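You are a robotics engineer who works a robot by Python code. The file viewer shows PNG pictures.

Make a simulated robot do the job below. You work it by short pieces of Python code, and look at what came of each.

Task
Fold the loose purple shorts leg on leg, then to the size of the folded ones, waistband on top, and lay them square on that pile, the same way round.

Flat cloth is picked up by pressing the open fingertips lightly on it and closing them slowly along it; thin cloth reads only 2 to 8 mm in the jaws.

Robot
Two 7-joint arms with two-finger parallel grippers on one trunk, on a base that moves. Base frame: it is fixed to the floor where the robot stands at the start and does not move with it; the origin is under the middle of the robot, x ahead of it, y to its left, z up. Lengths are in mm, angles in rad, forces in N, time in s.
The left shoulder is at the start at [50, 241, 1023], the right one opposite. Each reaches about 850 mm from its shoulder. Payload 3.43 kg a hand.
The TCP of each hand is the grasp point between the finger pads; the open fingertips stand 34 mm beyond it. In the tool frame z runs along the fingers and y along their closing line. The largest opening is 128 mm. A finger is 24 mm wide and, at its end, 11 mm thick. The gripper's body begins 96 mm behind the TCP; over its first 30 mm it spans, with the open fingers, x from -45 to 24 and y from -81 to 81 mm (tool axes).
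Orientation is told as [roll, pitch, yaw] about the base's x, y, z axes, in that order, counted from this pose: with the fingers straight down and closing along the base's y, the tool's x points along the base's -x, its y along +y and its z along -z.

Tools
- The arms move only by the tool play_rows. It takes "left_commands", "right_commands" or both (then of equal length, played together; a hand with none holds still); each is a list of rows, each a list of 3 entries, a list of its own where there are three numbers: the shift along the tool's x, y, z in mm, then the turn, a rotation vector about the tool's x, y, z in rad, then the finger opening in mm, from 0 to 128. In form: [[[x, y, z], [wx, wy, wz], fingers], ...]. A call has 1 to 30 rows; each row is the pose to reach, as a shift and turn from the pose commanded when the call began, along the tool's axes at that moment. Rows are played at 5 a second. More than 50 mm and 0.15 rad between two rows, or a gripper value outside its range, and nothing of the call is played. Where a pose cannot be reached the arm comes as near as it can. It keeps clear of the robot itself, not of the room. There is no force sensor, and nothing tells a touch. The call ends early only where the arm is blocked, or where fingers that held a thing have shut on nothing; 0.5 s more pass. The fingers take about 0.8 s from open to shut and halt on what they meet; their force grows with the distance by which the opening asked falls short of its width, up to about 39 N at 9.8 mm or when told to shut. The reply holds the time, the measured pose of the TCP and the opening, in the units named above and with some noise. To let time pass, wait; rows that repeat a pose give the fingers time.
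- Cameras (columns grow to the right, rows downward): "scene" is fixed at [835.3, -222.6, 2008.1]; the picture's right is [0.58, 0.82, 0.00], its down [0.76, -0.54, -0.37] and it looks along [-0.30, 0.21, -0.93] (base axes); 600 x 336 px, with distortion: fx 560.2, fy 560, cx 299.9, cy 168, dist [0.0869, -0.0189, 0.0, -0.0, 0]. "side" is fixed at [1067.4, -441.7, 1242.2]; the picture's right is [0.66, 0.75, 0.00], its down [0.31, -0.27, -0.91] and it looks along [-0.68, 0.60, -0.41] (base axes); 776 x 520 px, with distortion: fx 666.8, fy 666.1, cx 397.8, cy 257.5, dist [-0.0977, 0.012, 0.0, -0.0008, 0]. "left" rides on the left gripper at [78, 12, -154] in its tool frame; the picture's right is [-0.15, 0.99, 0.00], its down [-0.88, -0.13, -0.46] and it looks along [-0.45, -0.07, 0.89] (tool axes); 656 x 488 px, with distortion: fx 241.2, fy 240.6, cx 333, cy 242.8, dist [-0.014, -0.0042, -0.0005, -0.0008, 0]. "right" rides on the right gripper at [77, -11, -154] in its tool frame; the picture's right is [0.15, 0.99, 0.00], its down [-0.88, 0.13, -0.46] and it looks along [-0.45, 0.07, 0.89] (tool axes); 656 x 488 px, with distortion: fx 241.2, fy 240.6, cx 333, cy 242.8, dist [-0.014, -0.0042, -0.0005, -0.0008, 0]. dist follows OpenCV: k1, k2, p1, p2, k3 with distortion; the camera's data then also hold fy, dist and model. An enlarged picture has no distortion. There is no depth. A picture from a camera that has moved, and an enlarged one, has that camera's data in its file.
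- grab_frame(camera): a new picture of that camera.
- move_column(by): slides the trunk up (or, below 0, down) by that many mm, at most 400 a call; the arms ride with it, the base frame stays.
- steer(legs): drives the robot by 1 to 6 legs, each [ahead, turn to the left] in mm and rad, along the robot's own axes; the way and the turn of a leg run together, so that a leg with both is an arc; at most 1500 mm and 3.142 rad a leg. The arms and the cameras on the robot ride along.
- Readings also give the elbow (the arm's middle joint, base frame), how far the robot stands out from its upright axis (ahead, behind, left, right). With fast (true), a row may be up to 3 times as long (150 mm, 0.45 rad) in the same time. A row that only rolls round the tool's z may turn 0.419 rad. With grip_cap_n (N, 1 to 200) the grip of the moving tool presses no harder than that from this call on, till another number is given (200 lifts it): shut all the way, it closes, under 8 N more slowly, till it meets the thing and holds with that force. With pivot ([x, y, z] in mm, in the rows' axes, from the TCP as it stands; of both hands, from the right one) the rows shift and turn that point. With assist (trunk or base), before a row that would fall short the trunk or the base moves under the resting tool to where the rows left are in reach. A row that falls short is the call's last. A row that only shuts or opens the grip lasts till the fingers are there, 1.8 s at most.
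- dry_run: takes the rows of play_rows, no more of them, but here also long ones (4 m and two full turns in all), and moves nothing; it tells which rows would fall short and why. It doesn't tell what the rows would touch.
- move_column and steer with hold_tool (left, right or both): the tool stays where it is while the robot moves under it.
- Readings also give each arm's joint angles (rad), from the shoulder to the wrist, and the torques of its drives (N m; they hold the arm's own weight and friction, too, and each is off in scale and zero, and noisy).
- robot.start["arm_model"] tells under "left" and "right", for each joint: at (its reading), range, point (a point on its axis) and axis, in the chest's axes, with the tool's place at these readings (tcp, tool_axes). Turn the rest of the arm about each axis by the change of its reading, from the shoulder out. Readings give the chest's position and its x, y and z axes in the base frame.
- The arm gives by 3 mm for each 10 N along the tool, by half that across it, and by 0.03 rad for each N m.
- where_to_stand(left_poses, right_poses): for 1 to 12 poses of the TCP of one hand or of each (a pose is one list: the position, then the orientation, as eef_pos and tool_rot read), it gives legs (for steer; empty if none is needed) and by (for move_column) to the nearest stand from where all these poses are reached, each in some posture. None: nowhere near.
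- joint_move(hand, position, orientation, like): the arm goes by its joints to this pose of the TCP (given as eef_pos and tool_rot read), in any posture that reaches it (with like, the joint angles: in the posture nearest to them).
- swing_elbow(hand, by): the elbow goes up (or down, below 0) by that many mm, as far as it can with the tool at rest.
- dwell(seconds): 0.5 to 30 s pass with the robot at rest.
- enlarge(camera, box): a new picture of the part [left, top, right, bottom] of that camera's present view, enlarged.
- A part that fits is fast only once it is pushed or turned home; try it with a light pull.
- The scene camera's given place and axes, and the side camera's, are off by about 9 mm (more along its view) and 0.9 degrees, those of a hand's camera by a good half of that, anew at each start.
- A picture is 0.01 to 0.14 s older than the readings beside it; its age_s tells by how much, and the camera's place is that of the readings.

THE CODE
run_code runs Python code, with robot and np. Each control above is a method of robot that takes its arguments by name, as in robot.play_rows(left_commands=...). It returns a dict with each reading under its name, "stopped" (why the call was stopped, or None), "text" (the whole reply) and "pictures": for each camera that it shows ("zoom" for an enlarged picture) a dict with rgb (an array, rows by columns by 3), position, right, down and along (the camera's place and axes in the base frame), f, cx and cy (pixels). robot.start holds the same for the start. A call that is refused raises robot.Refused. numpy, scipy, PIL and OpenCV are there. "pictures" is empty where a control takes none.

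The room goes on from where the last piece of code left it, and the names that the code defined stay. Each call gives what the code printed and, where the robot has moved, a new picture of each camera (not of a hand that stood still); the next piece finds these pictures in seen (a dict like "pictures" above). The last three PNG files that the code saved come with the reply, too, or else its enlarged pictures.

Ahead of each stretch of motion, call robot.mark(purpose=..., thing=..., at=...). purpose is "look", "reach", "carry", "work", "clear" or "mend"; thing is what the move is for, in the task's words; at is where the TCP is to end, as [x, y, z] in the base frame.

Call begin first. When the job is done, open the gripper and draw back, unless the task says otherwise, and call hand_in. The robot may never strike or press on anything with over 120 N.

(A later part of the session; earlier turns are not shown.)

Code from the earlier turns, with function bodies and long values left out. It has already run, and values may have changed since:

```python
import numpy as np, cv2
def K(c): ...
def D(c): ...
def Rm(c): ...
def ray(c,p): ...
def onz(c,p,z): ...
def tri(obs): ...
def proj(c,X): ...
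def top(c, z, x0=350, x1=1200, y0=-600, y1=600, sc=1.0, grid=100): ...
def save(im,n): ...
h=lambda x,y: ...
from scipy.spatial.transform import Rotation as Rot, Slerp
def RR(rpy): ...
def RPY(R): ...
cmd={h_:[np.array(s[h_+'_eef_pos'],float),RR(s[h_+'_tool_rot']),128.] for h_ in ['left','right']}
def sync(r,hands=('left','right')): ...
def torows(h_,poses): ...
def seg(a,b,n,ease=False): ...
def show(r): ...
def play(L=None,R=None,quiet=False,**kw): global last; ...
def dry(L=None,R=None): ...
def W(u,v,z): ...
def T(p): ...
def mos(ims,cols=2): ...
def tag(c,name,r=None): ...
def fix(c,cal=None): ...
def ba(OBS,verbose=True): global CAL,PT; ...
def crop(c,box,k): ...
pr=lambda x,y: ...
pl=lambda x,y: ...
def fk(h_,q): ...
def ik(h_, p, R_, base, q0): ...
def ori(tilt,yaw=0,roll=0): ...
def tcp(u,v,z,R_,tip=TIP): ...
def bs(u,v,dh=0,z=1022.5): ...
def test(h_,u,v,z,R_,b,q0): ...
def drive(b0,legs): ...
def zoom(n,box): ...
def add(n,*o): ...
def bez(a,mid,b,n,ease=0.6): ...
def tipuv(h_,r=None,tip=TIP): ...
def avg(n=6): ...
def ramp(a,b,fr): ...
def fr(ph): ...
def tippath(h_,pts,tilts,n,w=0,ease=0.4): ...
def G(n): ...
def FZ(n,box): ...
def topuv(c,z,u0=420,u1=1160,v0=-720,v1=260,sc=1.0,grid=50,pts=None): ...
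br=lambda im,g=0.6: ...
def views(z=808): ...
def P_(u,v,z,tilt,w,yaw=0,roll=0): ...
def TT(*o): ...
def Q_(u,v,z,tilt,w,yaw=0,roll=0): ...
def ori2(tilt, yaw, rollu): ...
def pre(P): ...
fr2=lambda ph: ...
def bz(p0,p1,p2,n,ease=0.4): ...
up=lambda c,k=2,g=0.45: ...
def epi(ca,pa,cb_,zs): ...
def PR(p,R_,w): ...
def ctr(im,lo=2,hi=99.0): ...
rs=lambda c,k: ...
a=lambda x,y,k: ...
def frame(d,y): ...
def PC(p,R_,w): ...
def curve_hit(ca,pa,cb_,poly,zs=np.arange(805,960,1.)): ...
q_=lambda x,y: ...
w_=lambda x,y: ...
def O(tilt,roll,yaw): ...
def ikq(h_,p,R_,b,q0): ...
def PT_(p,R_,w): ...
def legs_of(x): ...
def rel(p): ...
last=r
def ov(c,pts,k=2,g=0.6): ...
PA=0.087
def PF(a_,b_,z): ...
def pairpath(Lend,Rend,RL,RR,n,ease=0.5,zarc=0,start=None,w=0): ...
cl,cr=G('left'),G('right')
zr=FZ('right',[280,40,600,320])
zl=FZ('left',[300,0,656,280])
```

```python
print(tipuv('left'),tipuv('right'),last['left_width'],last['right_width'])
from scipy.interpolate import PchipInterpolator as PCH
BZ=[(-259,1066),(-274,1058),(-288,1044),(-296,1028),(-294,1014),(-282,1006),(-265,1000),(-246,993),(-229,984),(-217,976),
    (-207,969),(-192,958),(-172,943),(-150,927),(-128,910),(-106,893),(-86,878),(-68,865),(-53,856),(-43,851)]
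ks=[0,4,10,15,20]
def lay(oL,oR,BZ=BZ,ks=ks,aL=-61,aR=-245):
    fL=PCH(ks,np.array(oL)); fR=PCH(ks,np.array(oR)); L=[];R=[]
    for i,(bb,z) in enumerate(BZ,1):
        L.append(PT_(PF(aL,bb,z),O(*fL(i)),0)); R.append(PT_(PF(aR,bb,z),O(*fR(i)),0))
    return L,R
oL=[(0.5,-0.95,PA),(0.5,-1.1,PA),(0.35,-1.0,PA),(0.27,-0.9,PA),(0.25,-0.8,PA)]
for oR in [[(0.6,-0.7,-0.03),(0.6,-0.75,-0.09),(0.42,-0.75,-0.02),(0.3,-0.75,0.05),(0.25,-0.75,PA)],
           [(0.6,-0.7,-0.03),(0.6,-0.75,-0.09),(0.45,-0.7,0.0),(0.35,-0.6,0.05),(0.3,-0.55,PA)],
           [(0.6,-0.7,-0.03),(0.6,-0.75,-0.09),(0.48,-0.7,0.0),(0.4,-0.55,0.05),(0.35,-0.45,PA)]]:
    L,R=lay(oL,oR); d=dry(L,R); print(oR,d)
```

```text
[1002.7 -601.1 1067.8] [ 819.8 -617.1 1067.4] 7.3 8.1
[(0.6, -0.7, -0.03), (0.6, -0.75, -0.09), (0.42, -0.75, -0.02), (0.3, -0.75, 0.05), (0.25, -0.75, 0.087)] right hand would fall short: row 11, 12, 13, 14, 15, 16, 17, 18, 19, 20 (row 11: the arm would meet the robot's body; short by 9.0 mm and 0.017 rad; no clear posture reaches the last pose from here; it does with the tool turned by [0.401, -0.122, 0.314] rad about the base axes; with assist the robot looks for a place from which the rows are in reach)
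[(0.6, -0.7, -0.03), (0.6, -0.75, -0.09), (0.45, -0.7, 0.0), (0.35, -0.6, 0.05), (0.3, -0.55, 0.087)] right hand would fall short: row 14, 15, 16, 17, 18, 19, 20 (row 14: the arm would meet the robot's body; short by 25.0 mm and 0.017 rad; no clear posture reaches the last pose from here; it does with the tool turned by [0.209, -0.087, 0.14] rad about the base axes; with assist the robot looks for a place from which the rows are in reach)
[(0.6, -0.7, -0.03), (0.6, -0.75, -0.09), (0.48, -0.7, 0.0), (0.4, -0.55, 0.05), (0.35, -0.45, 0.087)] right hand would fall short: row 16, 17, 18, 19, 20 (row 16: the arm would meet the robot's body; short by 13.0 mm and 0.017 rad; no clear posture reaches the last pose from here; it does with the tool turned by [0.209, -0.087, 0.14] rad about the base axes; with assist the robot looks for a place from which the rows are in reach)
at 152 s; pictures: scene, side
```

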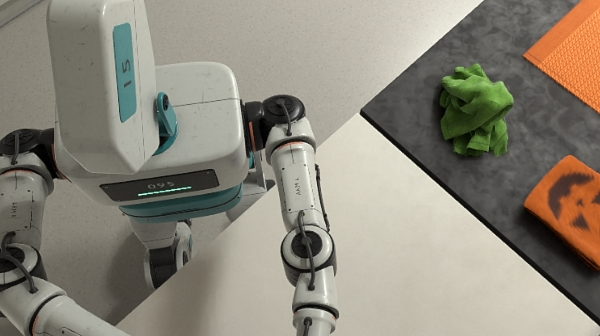

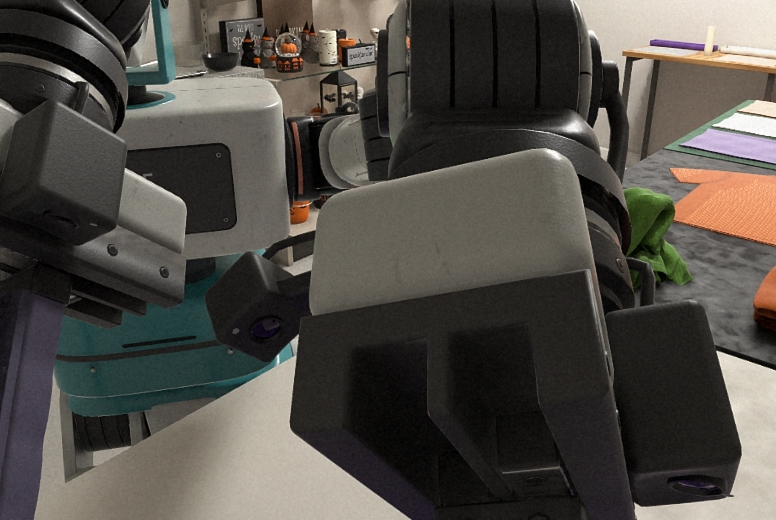

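```python
for oR in [[(0.6,-0.7,-0.03),(0.6,-0.75,-0.09),(0.48,-0.62,0.0),(0.42,-0.42,0.06),(0.38,-0.28,PA)],
           [(0.6,-0.7,-0.03),(0.6,-0.72,-0.09),(0.46,-0.55,0.0),(0.38,-0.35,0.06),(0.32,-0.2,PA)],
           [(0.6,-0.7,-0.03),(0.6,-0.72,-0.09),(0.46,-0.55,0.0),(0.38,-0.35,0.09),(0.32,-0.25,0.17)],
           [(0.6,-0.7,-0.03),(0.6,-0.72,-0.09),(0.48,-0.62,0.0),(0.45,-0.45,0.1),(0.42,-0.38,0.17)],
           [(0.6,-0.7,-0.03),(0.6,-0.72,-0.09),(0.44,-0.5,-0.03),(0.33,-0.28,0.06),(0.28,-0.14,PA)]]:
    L,R=lay(oL,oR); d=dry(L,R); print(oR[2:],d[:330])
```

```text
[(0.48, -0.62, 0.0), (0.42, -0.42, 0.06), (0.38, -0.28, 0.087)] every row is in reach
[(0.46, -0.55, 0.0), (0.38, -0.35, 0.06), (0.32, -0.2, 0.087)] right hand would fall short: row 19, 20 (row 19: the arm would meet the robot's body; short by 8.0 mm and 0.017 rad; no clear posture reaches the last pose from here; it does with the base 100.0 mm ahead and 0.0 to the left; it does with the tool turned by [0.209, -0.122, 0.087] rad about the base axes; with assist the robot loo
[(0.46, -0.55, 0.0), (0.38, -0.35, 0.09), (0.32, -0.25, 0.17)] right hand would fall short: row 20 (row 20: the arm would meet the robot's body; short by 9.0 mm and 0.017 rad; the last pose is in reach with the trunk moved by 50.0 mm; with assist the robot looks for a place from which the rows are in reach)
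[(0.48, -0.62, 0.0), (0.45, -0.45, 0.1), (0.42, -0.38, 0.17)] every row is in reach
[(0.44, -0.5, -0.03), (0.33, -0.28, 0.06), (0.28, -0.14, 0.087)] right hand would fall short: row 17, 18, 19, 20 (row 17: the arm would meet the robot's body; short by 15.0 mm and 0.017 rad; no clear posture reaches the last pose from here; it does with the base 100.0 mm ahead and 0.0 to the left; it does with the tool turned by [0.209, -0.122, 0.07] rad about the base axes; with assist the r
at 152 s; pictures: scene, side
```

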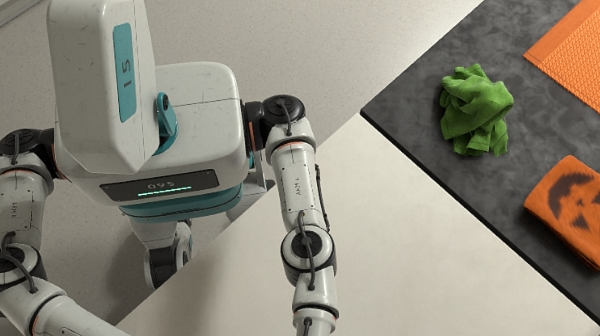

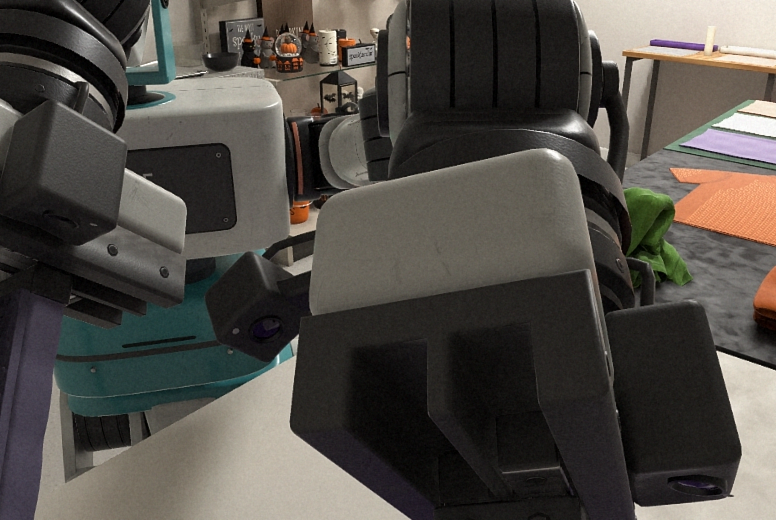

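```python
oL=[(0.5,-0.95,PA),(0.5,-1.1,PA),(0.35,-1.0,PA),(0.27,-0.8,PA),(0.25,-0.62,PA)]
oR=[(0.6,-0.7,-0.03),(0.6,-0.75,-0.09),(0.48,-0.62,0.0),(0.43,-0.43,0.08),(0.40,-0.3,0.12)]
LL,RR=lay(oL,oR); d=dry(LL,RR); print(d)
if d.startswith('every'):
    robot.mark(purpose='carry',thing='folded purple shorts, laid onto the pile',at=[float(x) for x in LL[-1][0]])
    r=play(LL[:11],RR[:11])
    print(tipuv('left'),tipuv('right'),T(np.array(last['right_elbow'])))
    cl,cr=G('left'),G('right'); H3,H4=cl,cr
    save(mos([br(cl['rgb'],0.5),br(cr['rgb'],0.5)],2),'h.png')
```

```text
every row is in reach
left [1066.9, -369.0, 989.3] [-0.998, -0.189, 0.518] w 7.3 | cmd [1066.6 -368.6  989.4] [-0.996 -0.184  0.518] | q [1.756, 0.41, -1.632, 0.796, 1.803, -0.695, 1.204] tq [19.1, -0.52, 5.12, 0.02, 0.17, 1.12, -0.1] elbow [735.0, 0.0, 1074.0]
right [886.8, -422.2, 998.2] [-0.642, -0.384, 0.441] w 8.1 | cmd [ 886.9 -422.9  998.8] [-0.641 -0.385  0.444] | q [1.972, -0.148, -1.733, 0.874, -1.819, 1.408, -2.871] tq [15.84, 3.45, 3.79, -2.7, -0.77, -0.25, -0.05] elbow [500.0, -467.0, 1138.0]
stopped None base [277.1, -160.0, -0.459] chest [279.5, -163.9, 1021.8] out [840.0, 280.0, 410.0, 300.0] t 154.5
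Traceback (most recent call last):
  File "code94", line 7, in <module>
    print(tipuv('left'),tipuv('right'),T(np.array(last['right_elbow'])))
          ~~~~~^^^^^^^^
  File "code17", line 12, in tipuv
    r=r or last; return T(np.array(r[h_+'_eef_pos'])+RR(r[h_+'_tool_rot'])@tip).round(1)
                                                     ~~^^^^^^^^^^^^^^^^^^^
TypeError: 'list' object is not callable
at 155 s; pictures: scene, right, left, side
```

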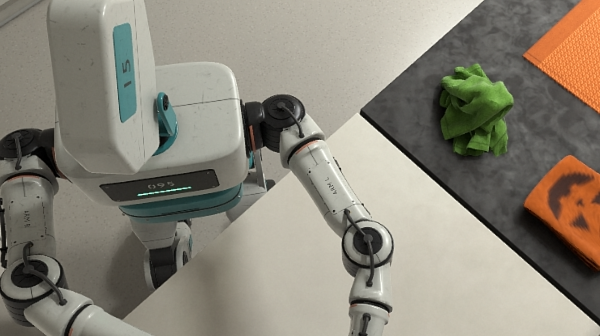

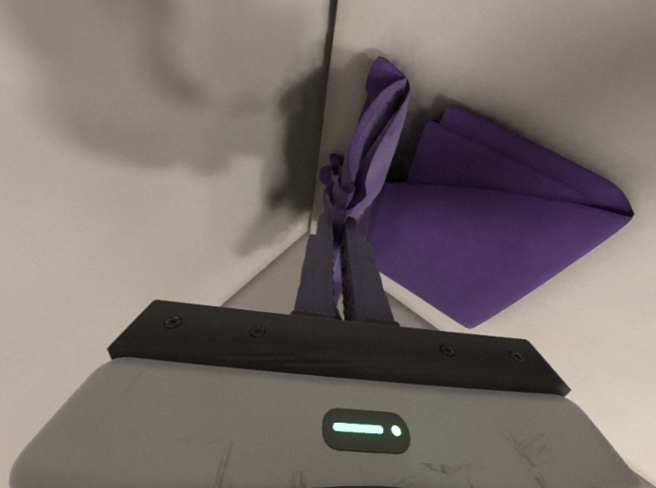

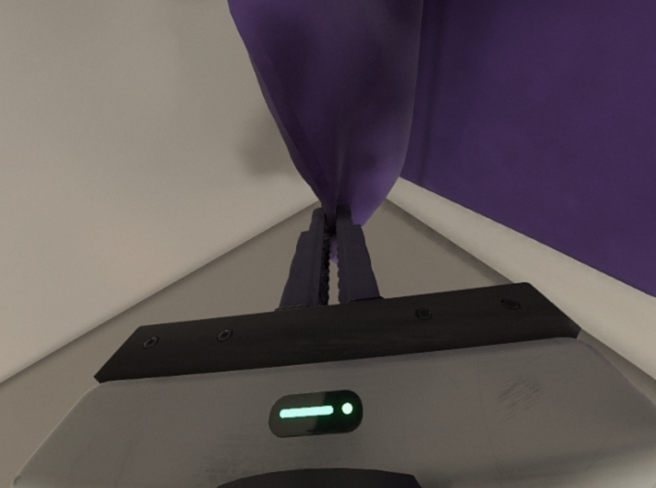

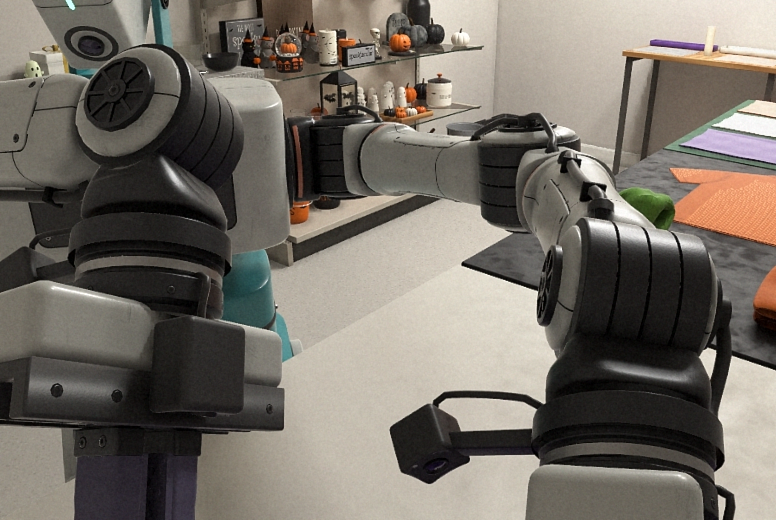

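```python
RRows=RR; LRows=LL
def RR(rpy): return Rot.from_euler('xyz',rpy).as_matrix()@np.diag([-1.,1,-1])
print(np.abs(RR(last['left_tool_rot'])-cmd['left'][1]).max(),np.abs(RR(last['right_tool_rot'])-cmd['right'][1]).max())
print(tipuv('left'),tipuv('right'),T(np.array(last['right_elbow'])))
cl,cr=G('left'),G('right'); H3,H4=cl,cr
zr=FZ('right',[280,40,560,300]); zl=FZ('left',[220,0,560,280])
save(br(zr['rgb'],0.45),'zr.png'); save(br(zl['rgb'],0.45),'zl.png')
save(mos([br(topuv(c,823,700,1160,-760,-300,1.6,50),0.5) for c in (cl,cr)],2),'t.png')
```

```text
0.004539442993046483 0.003092115933025802
[ 999.5 -559.   968.9] [ 815.8 -573.8  968.5] [ 421.91025902 -538.59143452 1138.        ]
at 155 s; pictures: zr.png, zl.png, t.png
```

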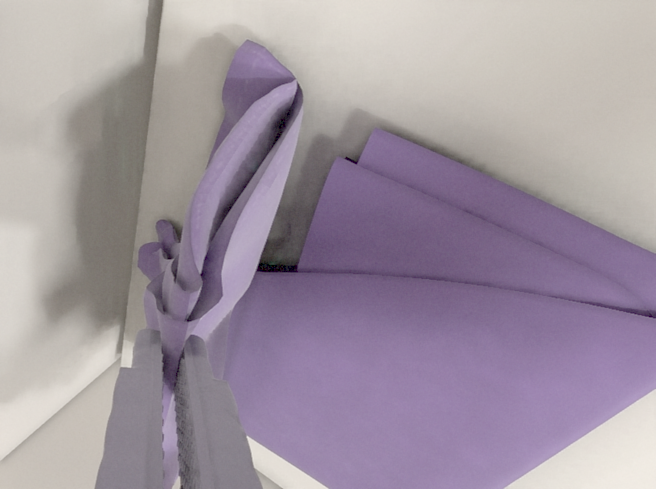

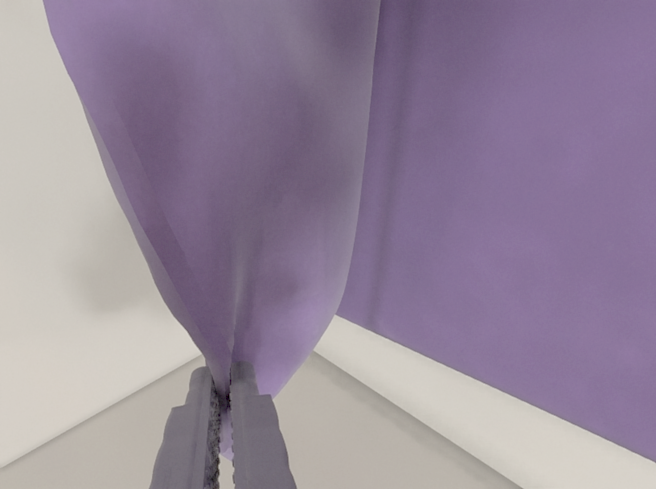

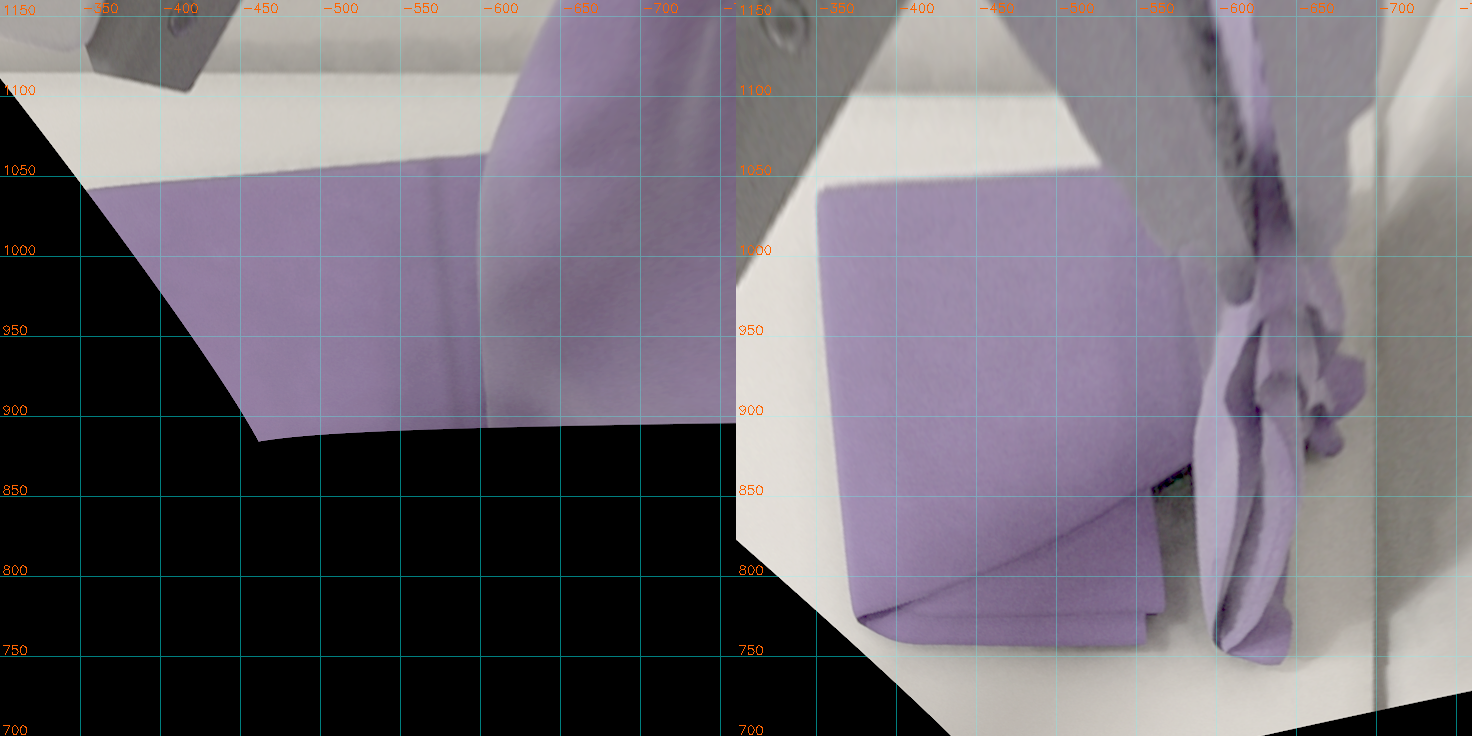

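```python
r=play(LRows[11:18],RRows[11:18])
print(tipuv('left'),tipuv('right'),T(np.array(last['right_elbow'])))
cl,cr=G('left'),G('right'); H5,H6=cl,cr
save(mos([br(cl['rgb'],0.5),br(cr['rgb'],0.5)],2),'h.png')
save(mos([br(topuv(c,832,700,1160,-720,-260,1.6,50),0.5) for c in (cl,cr)],2),'t.png')
```

```text
left [1038.1, -240.2, 892.7] [-0.707, -0.195, 0.405] w 7.0 | cmd [1037.7 -239.7  892.7] [-0.706 -0.195  0.406] | q [1.731, 0.73, -1.709, 1.124, 1.78, -0.871, 1.141] tq [17.32, -0.91, 5.72, 0.43, -0.05, 0.7, -0.06] elbow [731.0, 98.0, 1059.0]
right [855.5, -295.9, 898.9] [-0.377, -0.384, 0.41] w 7.8 | cmd [ 855.9 -295.6  898.8] [-0.374 -0.384  0.409] | q [1.84, -0.241, -1.688, 0.998, -1.751, 1.367, -2.655] tq [14.7, 2.62, 4.88, -1.38, -0.24, -0.43, -0.09] elbow [517.0, -444.0, 1099.0]
stopped None base [277.1, -160.0, -0.459] chest [279.4, -164.0, 1022.1] out [750.0, 280.0, 500.0, 300.0] t 156.6
[ 987.5 -420.7  865. ] [ 803.4 -436.4  865.1] [ 442.25719733 -518.491631   1099.        ]
at 158 s; pictures: scene, right, left, side, h.png, t.png
```

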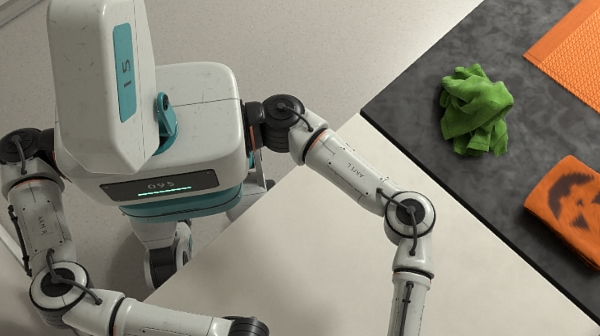

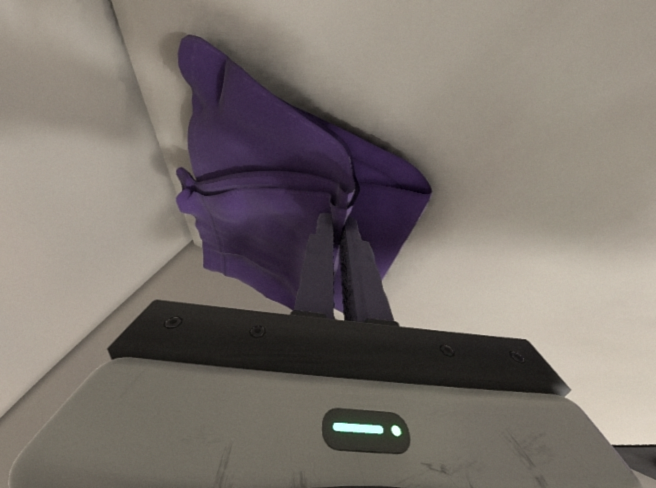

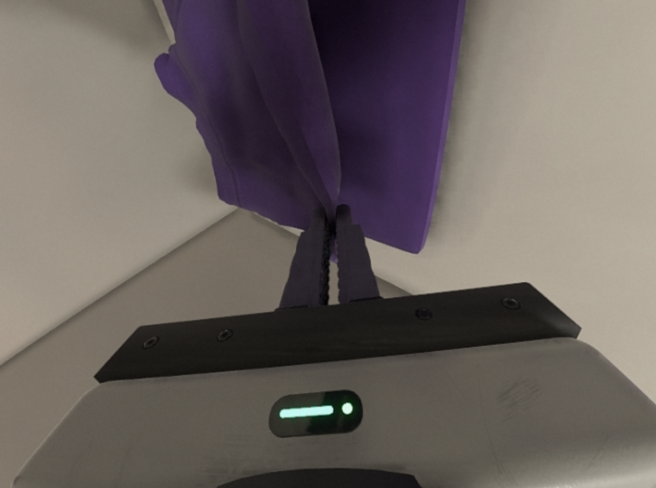

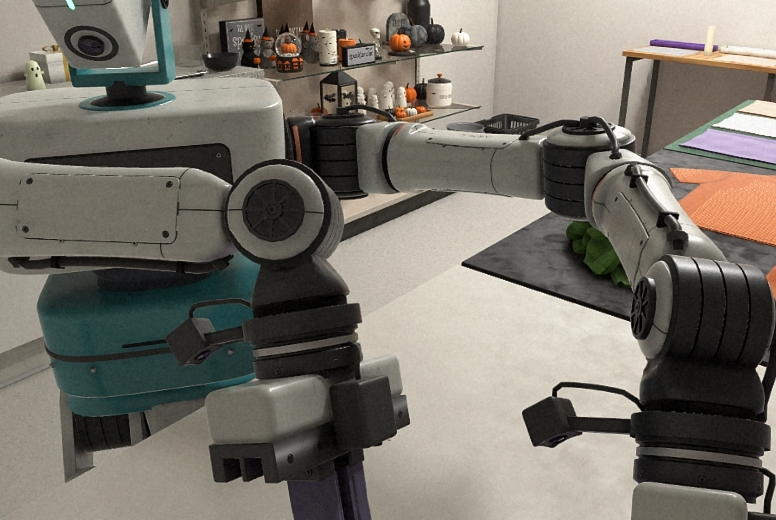

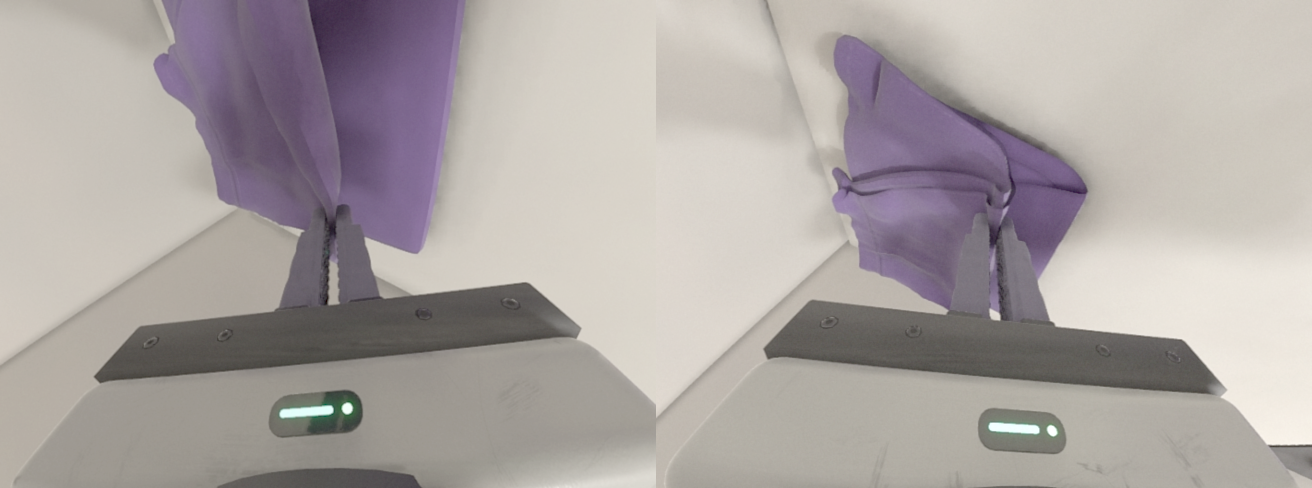

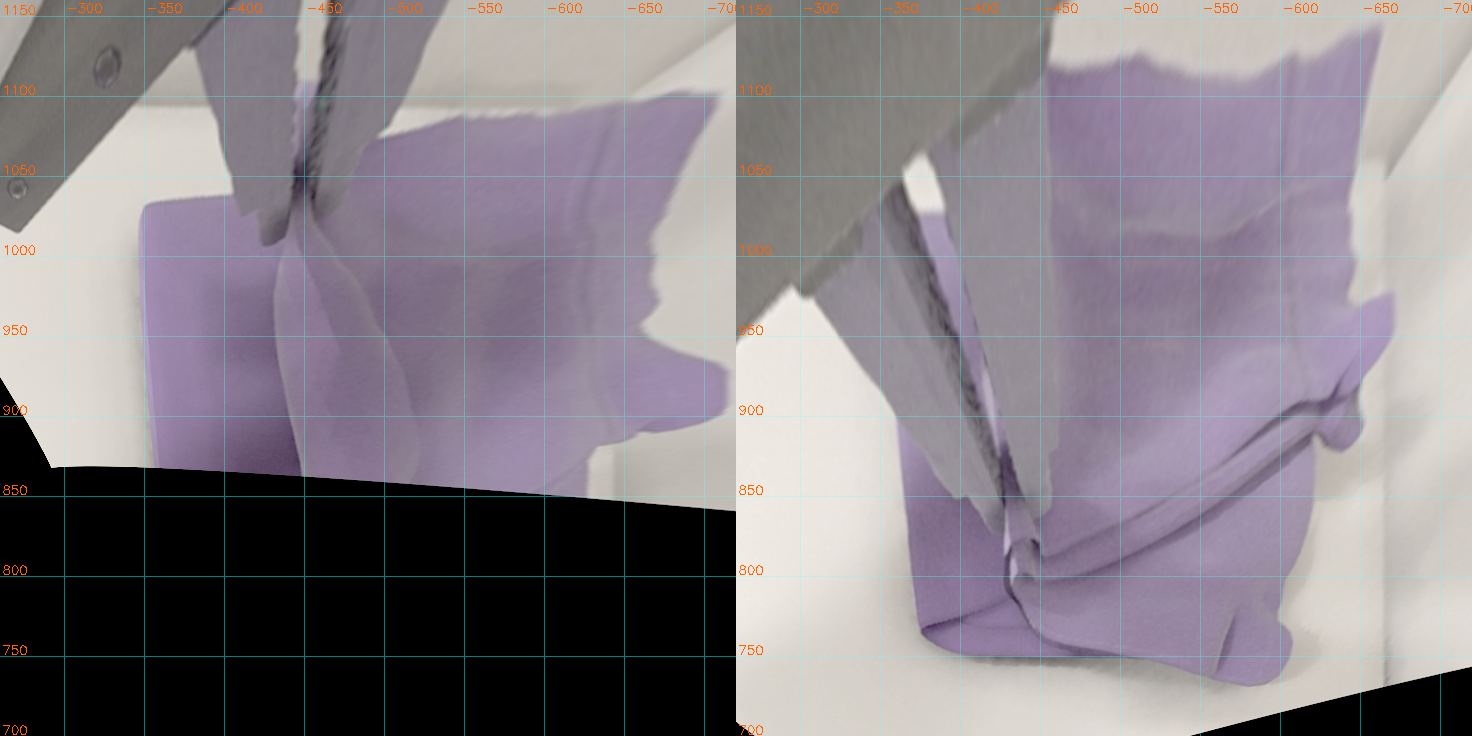

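```python
zr=FZ('right',[160,20,440,320]); zl=FZ('left',[130,20,440,270])
save(br(zr['rgb'],0.45),'zr.png'); save(br(zl['rgb'],0.45),'zl.png')
print(zr['rgb'].shape,zl['rgb'].shape)
```

```text
(489, 656, 3) (489, 656, 3)
at 161 s; pictures: zr.png, zl.png
```

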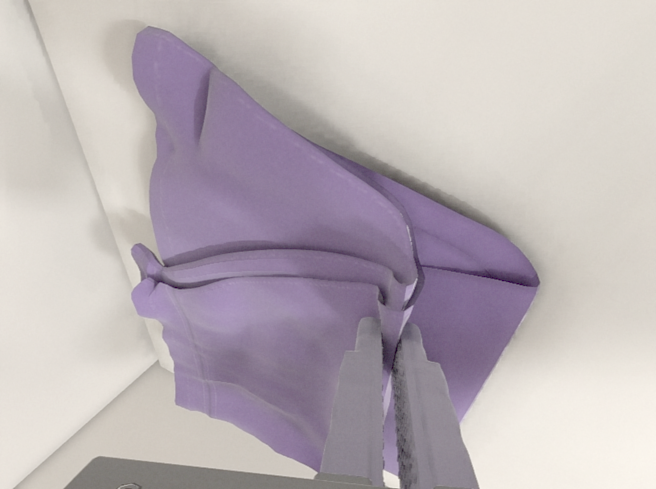

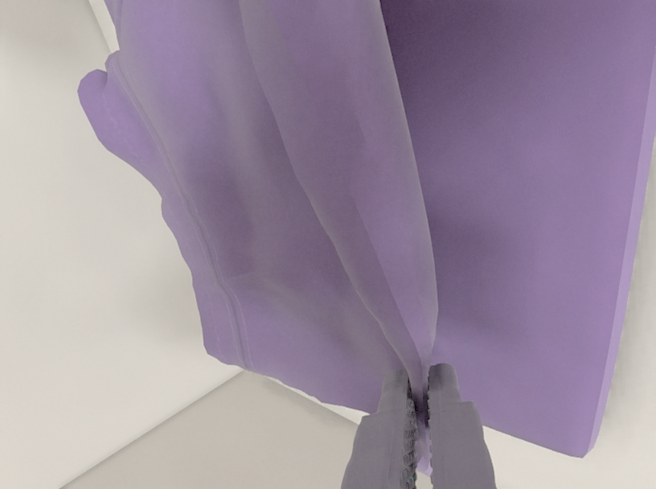

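```python
def toPF(p):
    du,dv=p[0]-1042,p[1]+347
    return np.round([du*np.cos(PA)+dv*np.sin(PA),-du*np.sin(PA)+dv*np.cos(PA),p[2]],1)
for nm,pr,pl in [('wb far corner',(176,404),(206,350)),('seam far',(213,417),(248,370)),('curl',(132,295),(79,92)),('curl2',(138,245),(108,57))]:
    X,e=TT((zr,pr),(zl,pl)); print(nm,X,e,toPF(X))
print('pile nose far',toPF(T(onz(zl,(585,456),818))),'near',toPF(T(onz(zr,(539,286),812))))
for p in [(150,27),(133,60),(215,67),(156,120),(149,200),(160,250),(320,145)]:
    print(p,[toPF(T(onz(zr,p,z)))[:2] for z in (805,820,835)])
print(T(zr['position']),T(zl['position']))
```

```text
wb far corner [1039.9 -608.4  870.1] [0.6, 0.6] [ -24.8 -260.2  870.1]
seam far [1047.  -572.3  862.7] [1.9, 1.9] [ -14.6 -224.9  862.7]
curl [ 893.4 -617.9  866.8] [0.2, 0.2] [-171.6 -257.   866.8]
curl2 [ 883.6 -643.6  832.1] [1.9, 1.9] [-183.6 -281.7  832.1]
pile nose far [  3.   -5.1 818. ] near [-2.643e+02  6.000e-01  8.120e+02]
(150, 27) [array([-320.4, -243. ]), array([-325.3, -227.4]), array([-330.1, -211.8])]
(133, 60) [array([-301.7, -261.7]), array([-307.9, -244.7]), array([-314.2, -227.7])]
(215, 67) [array([-312.4, -204.1]), array([-317.9, -191.4]), array([-323.3, -178.7])]
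(156, 120) [array([-272.1, -256.2]), array([-280.6, -239.6]), array([-289., -223.])]
(149, 200) [array([-208.3, -285.2]), array([-221.5, -266.4]), array([-234.8, -247.7])]
(160, 250) [array([-160.3, -291.5]), array([-177.1, -272.2]), array([-193.9, -253. ])]
(320, 145) [array([-292.5, -140.1]), array([-299.5, -132.1]), array([-306.4, -124.2])]
[ 660.5480364  -413.61796127 1006.4468128 ] [ 865.5406644  -313.48014544  986.72825558]
at 161 s; pictures: none, as the robot has not moved
```

```python
oLe=(0.25,-0.6,PA); oRe=(0.40,-0.3,0.12)
L=[PT_(PF(-60,-57,857),O(0.255,-0.66,PA),0),PT_(PF(-59,-48,850),O(0.25,-0.62,PA),0),PT_(PF(-58.5,-43,846),O(*oLe),0)]
R=[PT_(PF(-245,-57,855),O(0.41,-0.34,0.11),0),PT_(PF(-245.5,-47,846),O(0.40,-0.31,0.12),0),PT_(PF(-246,-42,841),O(*oRe),0)]
# release and sweep
L2=[PT_(PF(-58.5,-43,847),O(*oLe),24)]*4; R2=[PT_(PF(-246,-42,842),O(*oRe),26)]*4
for bb,zl_,zr_,ro_,tr_ in [(-36,849,845,-0.58,0.41),(-22,850,847,-0.55,0.43),(-4,851,848,-0.52,0.45),(14,854,851,-0.5,0.47),(28,866,863,-0.47,0.49)]:
    L2.append(PT_(PF(-58.5,bb,zl_),O(0.25,ro_,PA),24)); R2.append(PT_(PF(-246,bb,zr_),O(tr_,-0.3+(tr_-0.4)*1.0,0.12),26))
print(dry(L+L2,R+R2))
```

```text
every row is in reach
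at 161 s; pictures: scene, side
```

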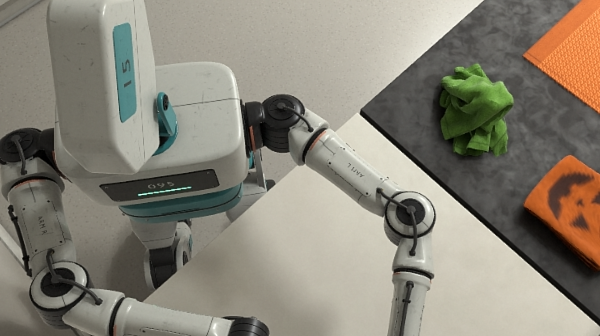

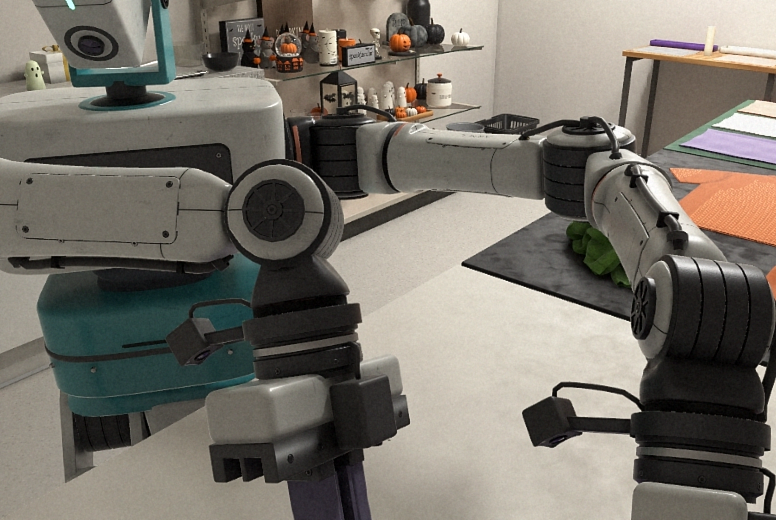

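```python
r=play(L+L2[:2],R+R2[:2])
print(tipuv('left'),tipuv('right'))
cl,cr=G('left'),G('right'); H7,H8=cl,cr
zr=FZ('right',[160,20,460,330]); zl=FZ('left',[150,40,480,320])
save(mos([br(zl['rgb'],0.45),br(zr['rgb'],0.45)],2),'h.png')
```

```text
left [1035.3, -217.6, 876.8] [-0.621, -0.208, 0.386] w 24.1 | cmd [1034.8 -217.3  876.6] [-0.615 -0.206  0.385] | q [1.737, 0.745, -1.73, 1.131, 1.756, -0.934, 1.131] tq [16.77, -1.3, 5.99, 0.47, 0.15, 0.74, -0.08] elbow [730.0, 103.0, 1059.0]
right [849.2, -271.7, 876.3] [-0.321, -0.382, 0.398] w 25.8 | cmd [ 849.3 -272.1  876.4] [-0.324 -0.381  0.399] | q [1.801, -0.267, -1.688, 1.002, -1.744, 1.342, -2.618] tq [14.68, 2.88, 4.66, -1.98, -0.48, -0.25, -0.01] elbow [520.0, -437.0, 1087.0]
stopped None base [277.1, -160.0, -0.459] chest [279.3, -163.7, 1022.1] out [740.0, 280.0, 500.0, 300.0] t 162.4
[ 988.  -395.5  847.3] [ 800.5 -409.7  841.9]
at 162 s; pictures: scene, right, left, side, h.png
```

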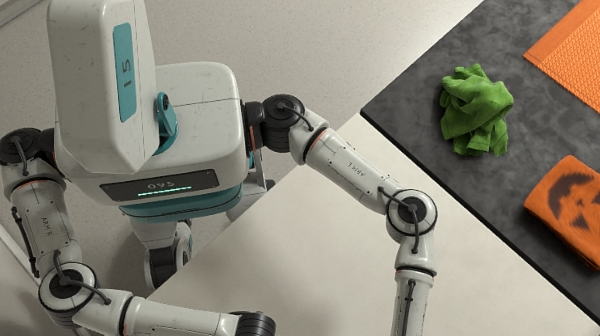

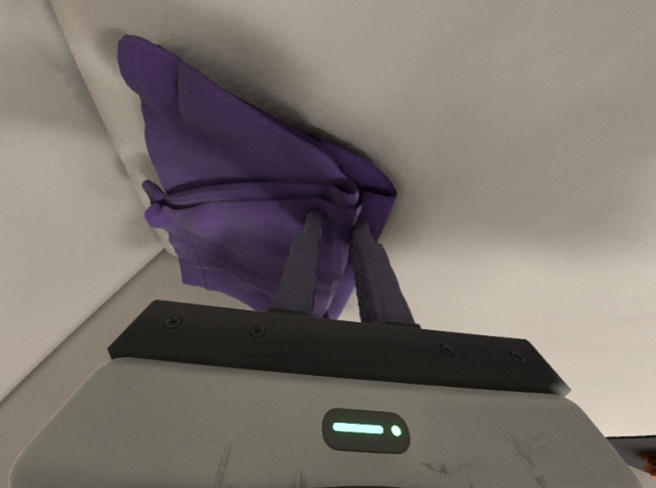

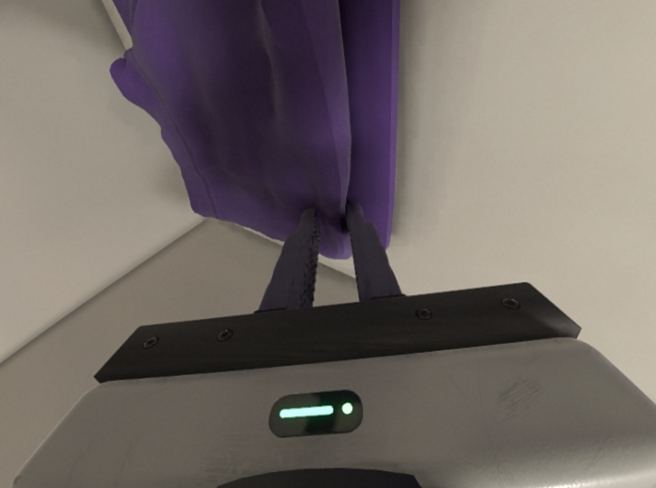

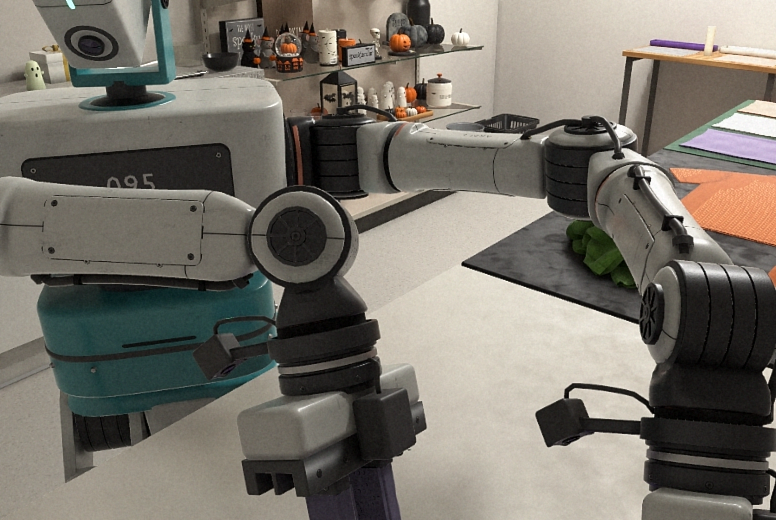

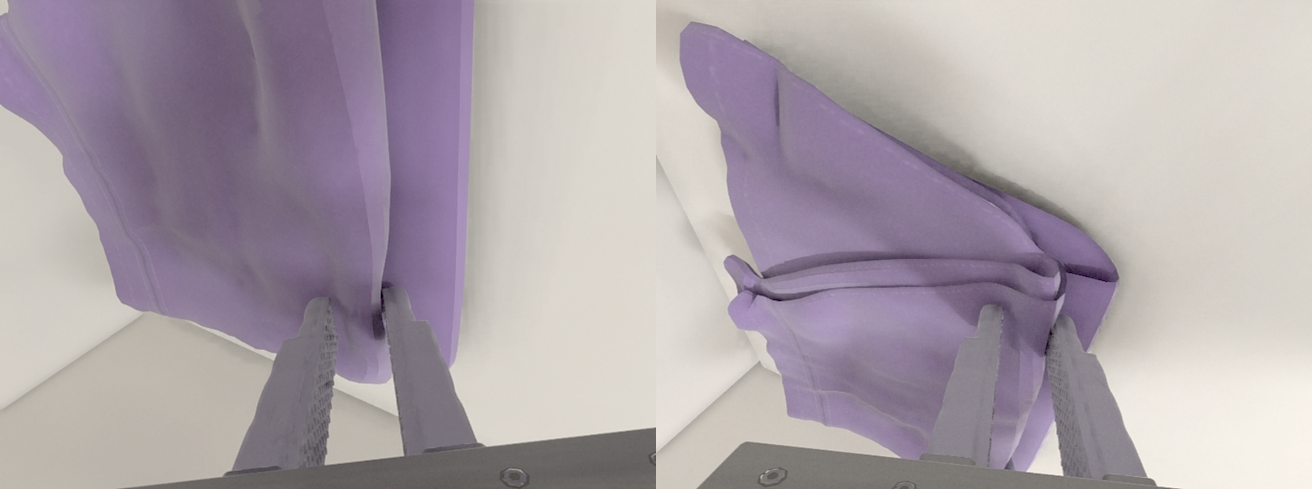

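```python
L3=[];R3=[]
for bb,zl_,zr_,ro_,tr_,rr_,w_ in [(-37,847,843,-0.57,0.41,-0.29,24),(-24,847,843,-0.53,0.43,-0.27,24),(-7,847,843,-0.49,0.45,-0.25,24),(10,848,844,-0.46,0.47,-0.23,24),(26,853,849,-0.44,0.49,-0.21,24),(38,868,864,-0.43,0.5,-0.2,26),(42,895,890,-0.42,0.5,-0.2,30),(42,922,914,-0.42,0.5,-0.2,34),(42,935,925,-0.42,0.5,-0.2,36)]:
    L3.append(PT_(PF(-58.5,bb,zl_),O(0.25,ro_,PA),w_)); R3.append(PT_(PF(-246,bb,zr_),O(tr_,rr_,0.12),w_+2))
d=dry(L3,R3); print(d)
if d.startswith('every'):
    robot.mark(purpose='clear',thing='folded purple shorts on the pile',at=[float(x) for x in L3[-1][0]])
    r=play(L3,R3)
    print(tipuv('left'),tipuv('right'))
    cl,cr=G('left'),G('right'); H9,H10=cl,cr
    zr=FZ('right',[140,60,420,320]); zl=FZ('left',[100,0,440,280])
    save(mos([br(zl['rgb'],0.45),br(zr['rgb'],0.45)],2),'h.png')
    save(mos([br(topuv(c,835,700,1160,-720,-260,1.6,50),0.5) for c in (cl,cr)],2),'t.png')
```

```text
right hand would fall short: row 7, 8, 9 (row 7: the arm would meet the robot's body; short by 25.0 mm and 0.0 rad; the last pose is in reach with the trunk moved by 100.0 mm; with assist the robot looks for a place from which the rows are in reach)
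at 162 s; pictures: scene, side
```

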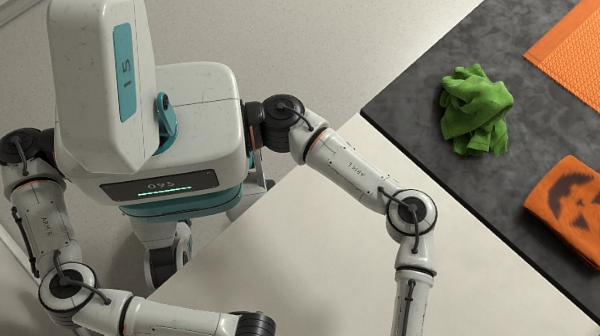

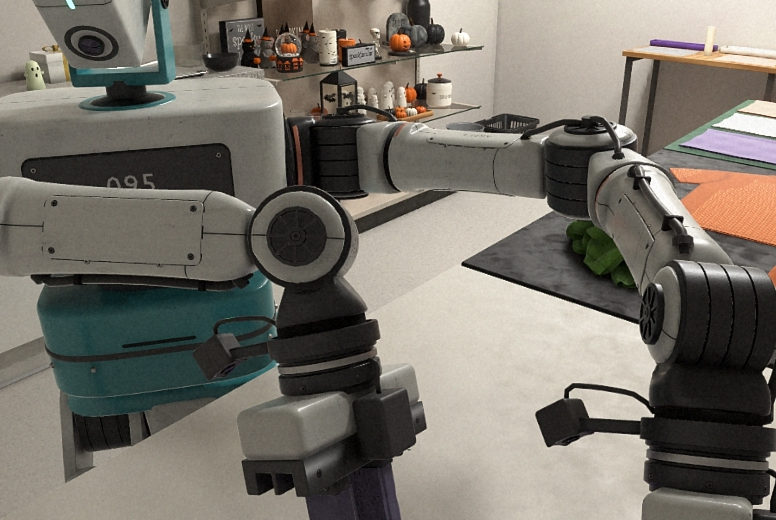

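```python
R3[5]=PT_(PF(-246,32,866),O(0.51,-0.2,0.12),28)
R3[6]=PT_(PF(-247,22,893),O(0.54,-0.19,0.12),32)
R3[7]=PT_(PF(-248,2,920),O(0.57,-0.18,0.12),36)
R3[8]=PT_(PF(-249,-12,935),O(0.59,-0.17,0.12),38)
d=dry(L3,R3); print(d)
if d.startswith('every'):
    robot.mark(purpose='clear',thing='folded purple shorts on the pile',at=[float(x) for x in L3[-1][0]])
    r=play(L3,R3)
    print(tipuv('left'),tipuv('right'))
    cl,cr=G('left'),G('right'); H9,H10=cl,cr
    zr=FZ('right',[140,60,420,320]); zl=FZ('left',[100,0,440,280])
    save(mos([br(zl['rgb'],0.45),br(zr['rgb'],0.45)],2),'h.png')
    save(mos([br(topuv(c,835,700,1160,-720,-260,1.6,50),0.5) for c in (cl,cr)],2),'t.png')
```

```text
every row is in reach
left [1015.8, -140.2, 967.7] [-0.435, -0.229, 0.346] w 37.0 | cmd [1015.8 -140.2  967.8] [-0.432 -0.228  0.346] | q [1.97, 0.803, -1.752, 1.122, 1.773, -1.299, 1.065] tq [15.44, -3.17, 5.5, 0.01, 0.03, 0.63, -0.06] elbow [713.0, 126.0, 1108.0]
right [834.0, -249.9, 969.7] [-0.206, -0.58, 0.387] w 38.9 | cmd [ 834.  -250.   969.4] [-0.204 -0.58   0.388] | q [1.916, -0.12, -1.541, 1.225, -1.724, 1.292, -2.51] tq [14.12, 2.37, 5.09, -2.03, -0.52, -0.46, 0.0] elbow [502.0, -477.0, 1126.0]
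stopped None base [277.1, -160.0, -0.459] chest [279.3, -163.8, 1022.0] out [690.0, 280.0, 510.0, 300.0] t 164.9
[ 980.1 -310.3  934.9] [ 795.  -380.5  935.3]
at 165 s; pictures: scene, right, left, side, h.png, t.png
```

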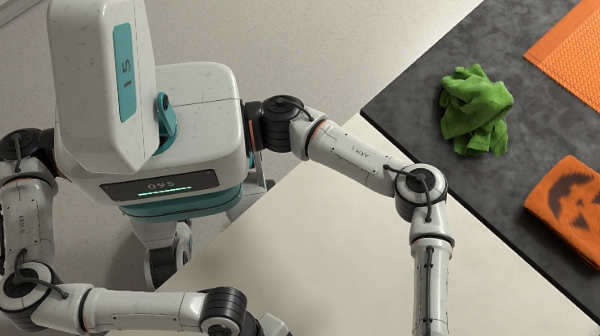

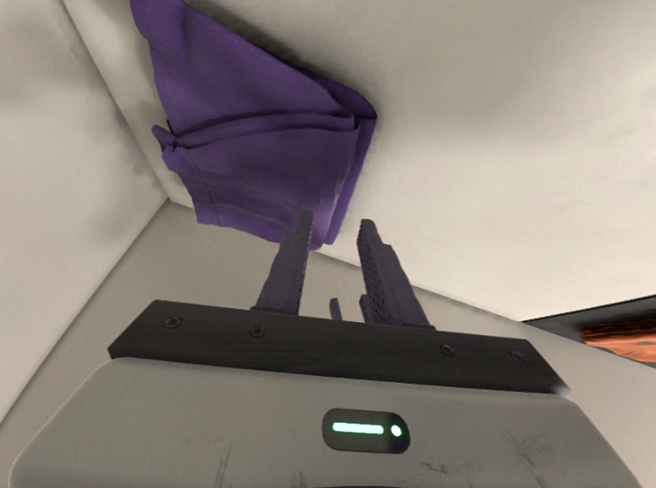

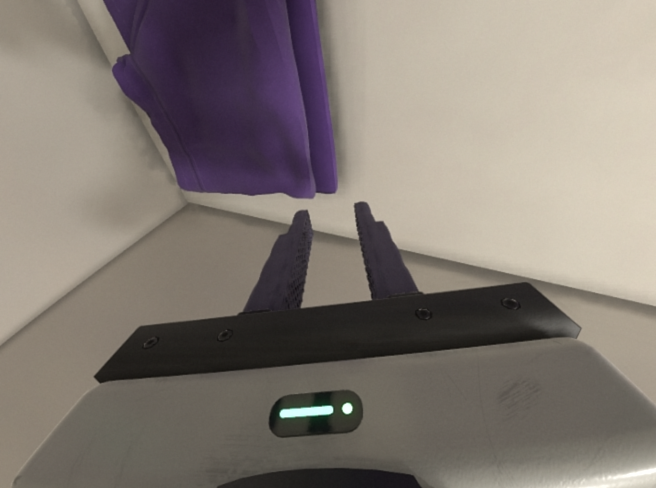

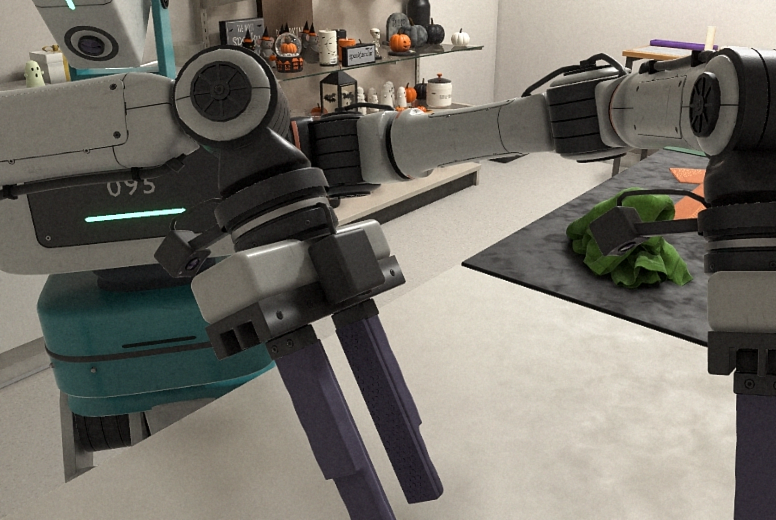

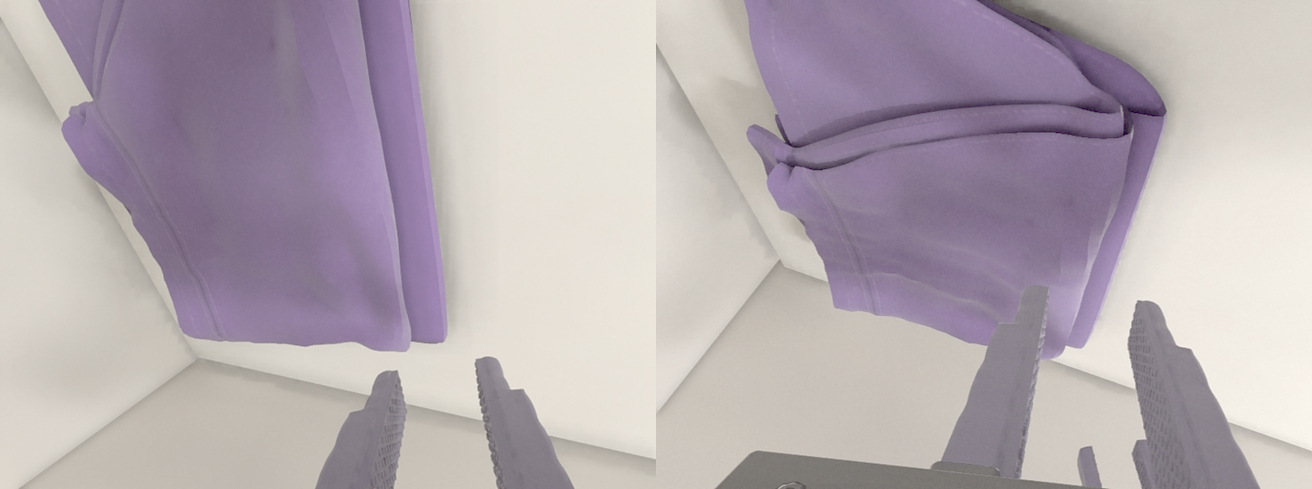

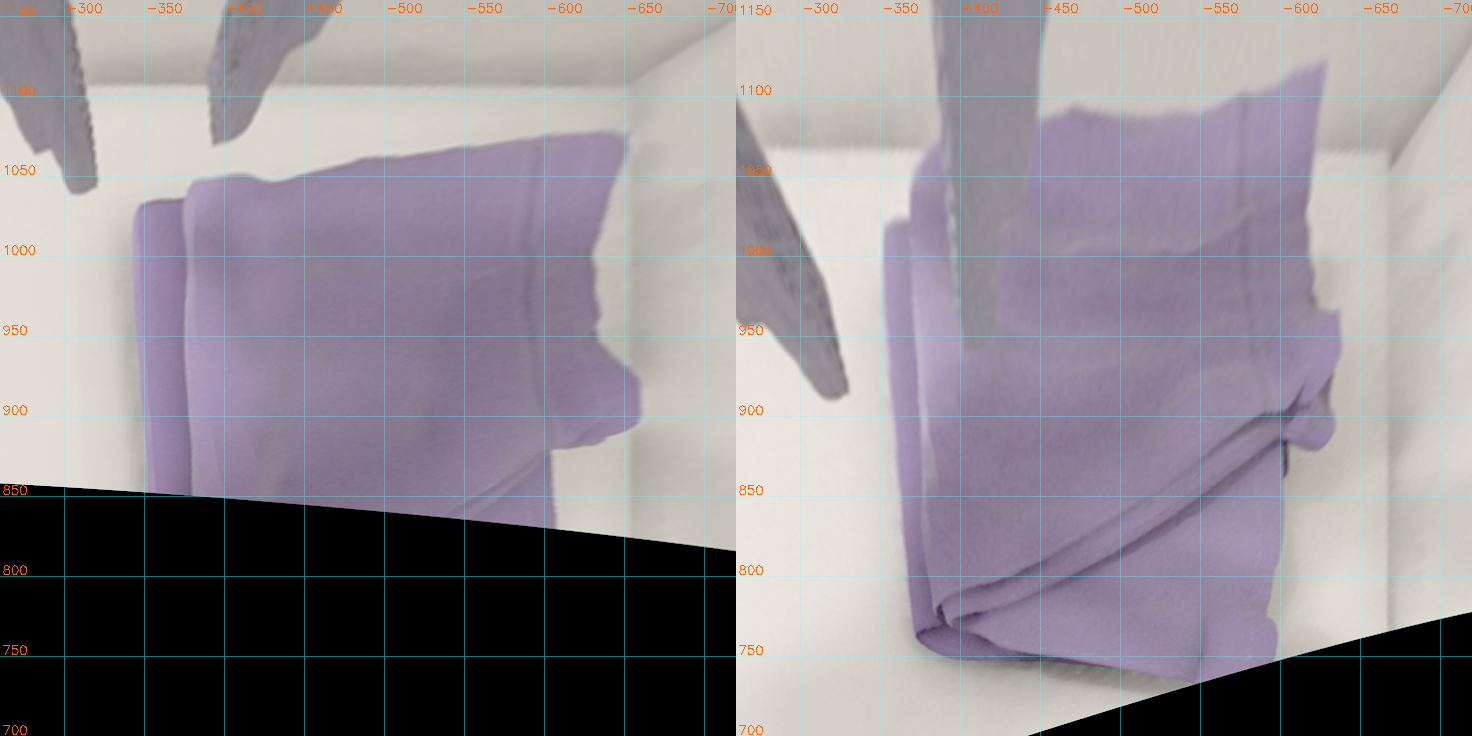

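```python
z1=FZ('right',[130,90,230,230]); z2=FZ('left',[95,40,215,210]); z3=FZ('right',[290,70,400,260]); z4=FZ('left',[250,120,370,210])
save(mos([br(z1['rgb'],0.45),br(z2['rgb'],0.45),br(z3['rgb'],0.45),br(z4['rgb'],0.45)],2),'h.png')
print([z['rgb'].shape for z in (z1,z2,z3,z4)])
```

```text
[(489, 656, 3), (489, 656, 3), (489, 656, 3), (489, 656, 3)]
at 165 s; pictures: h.png
```

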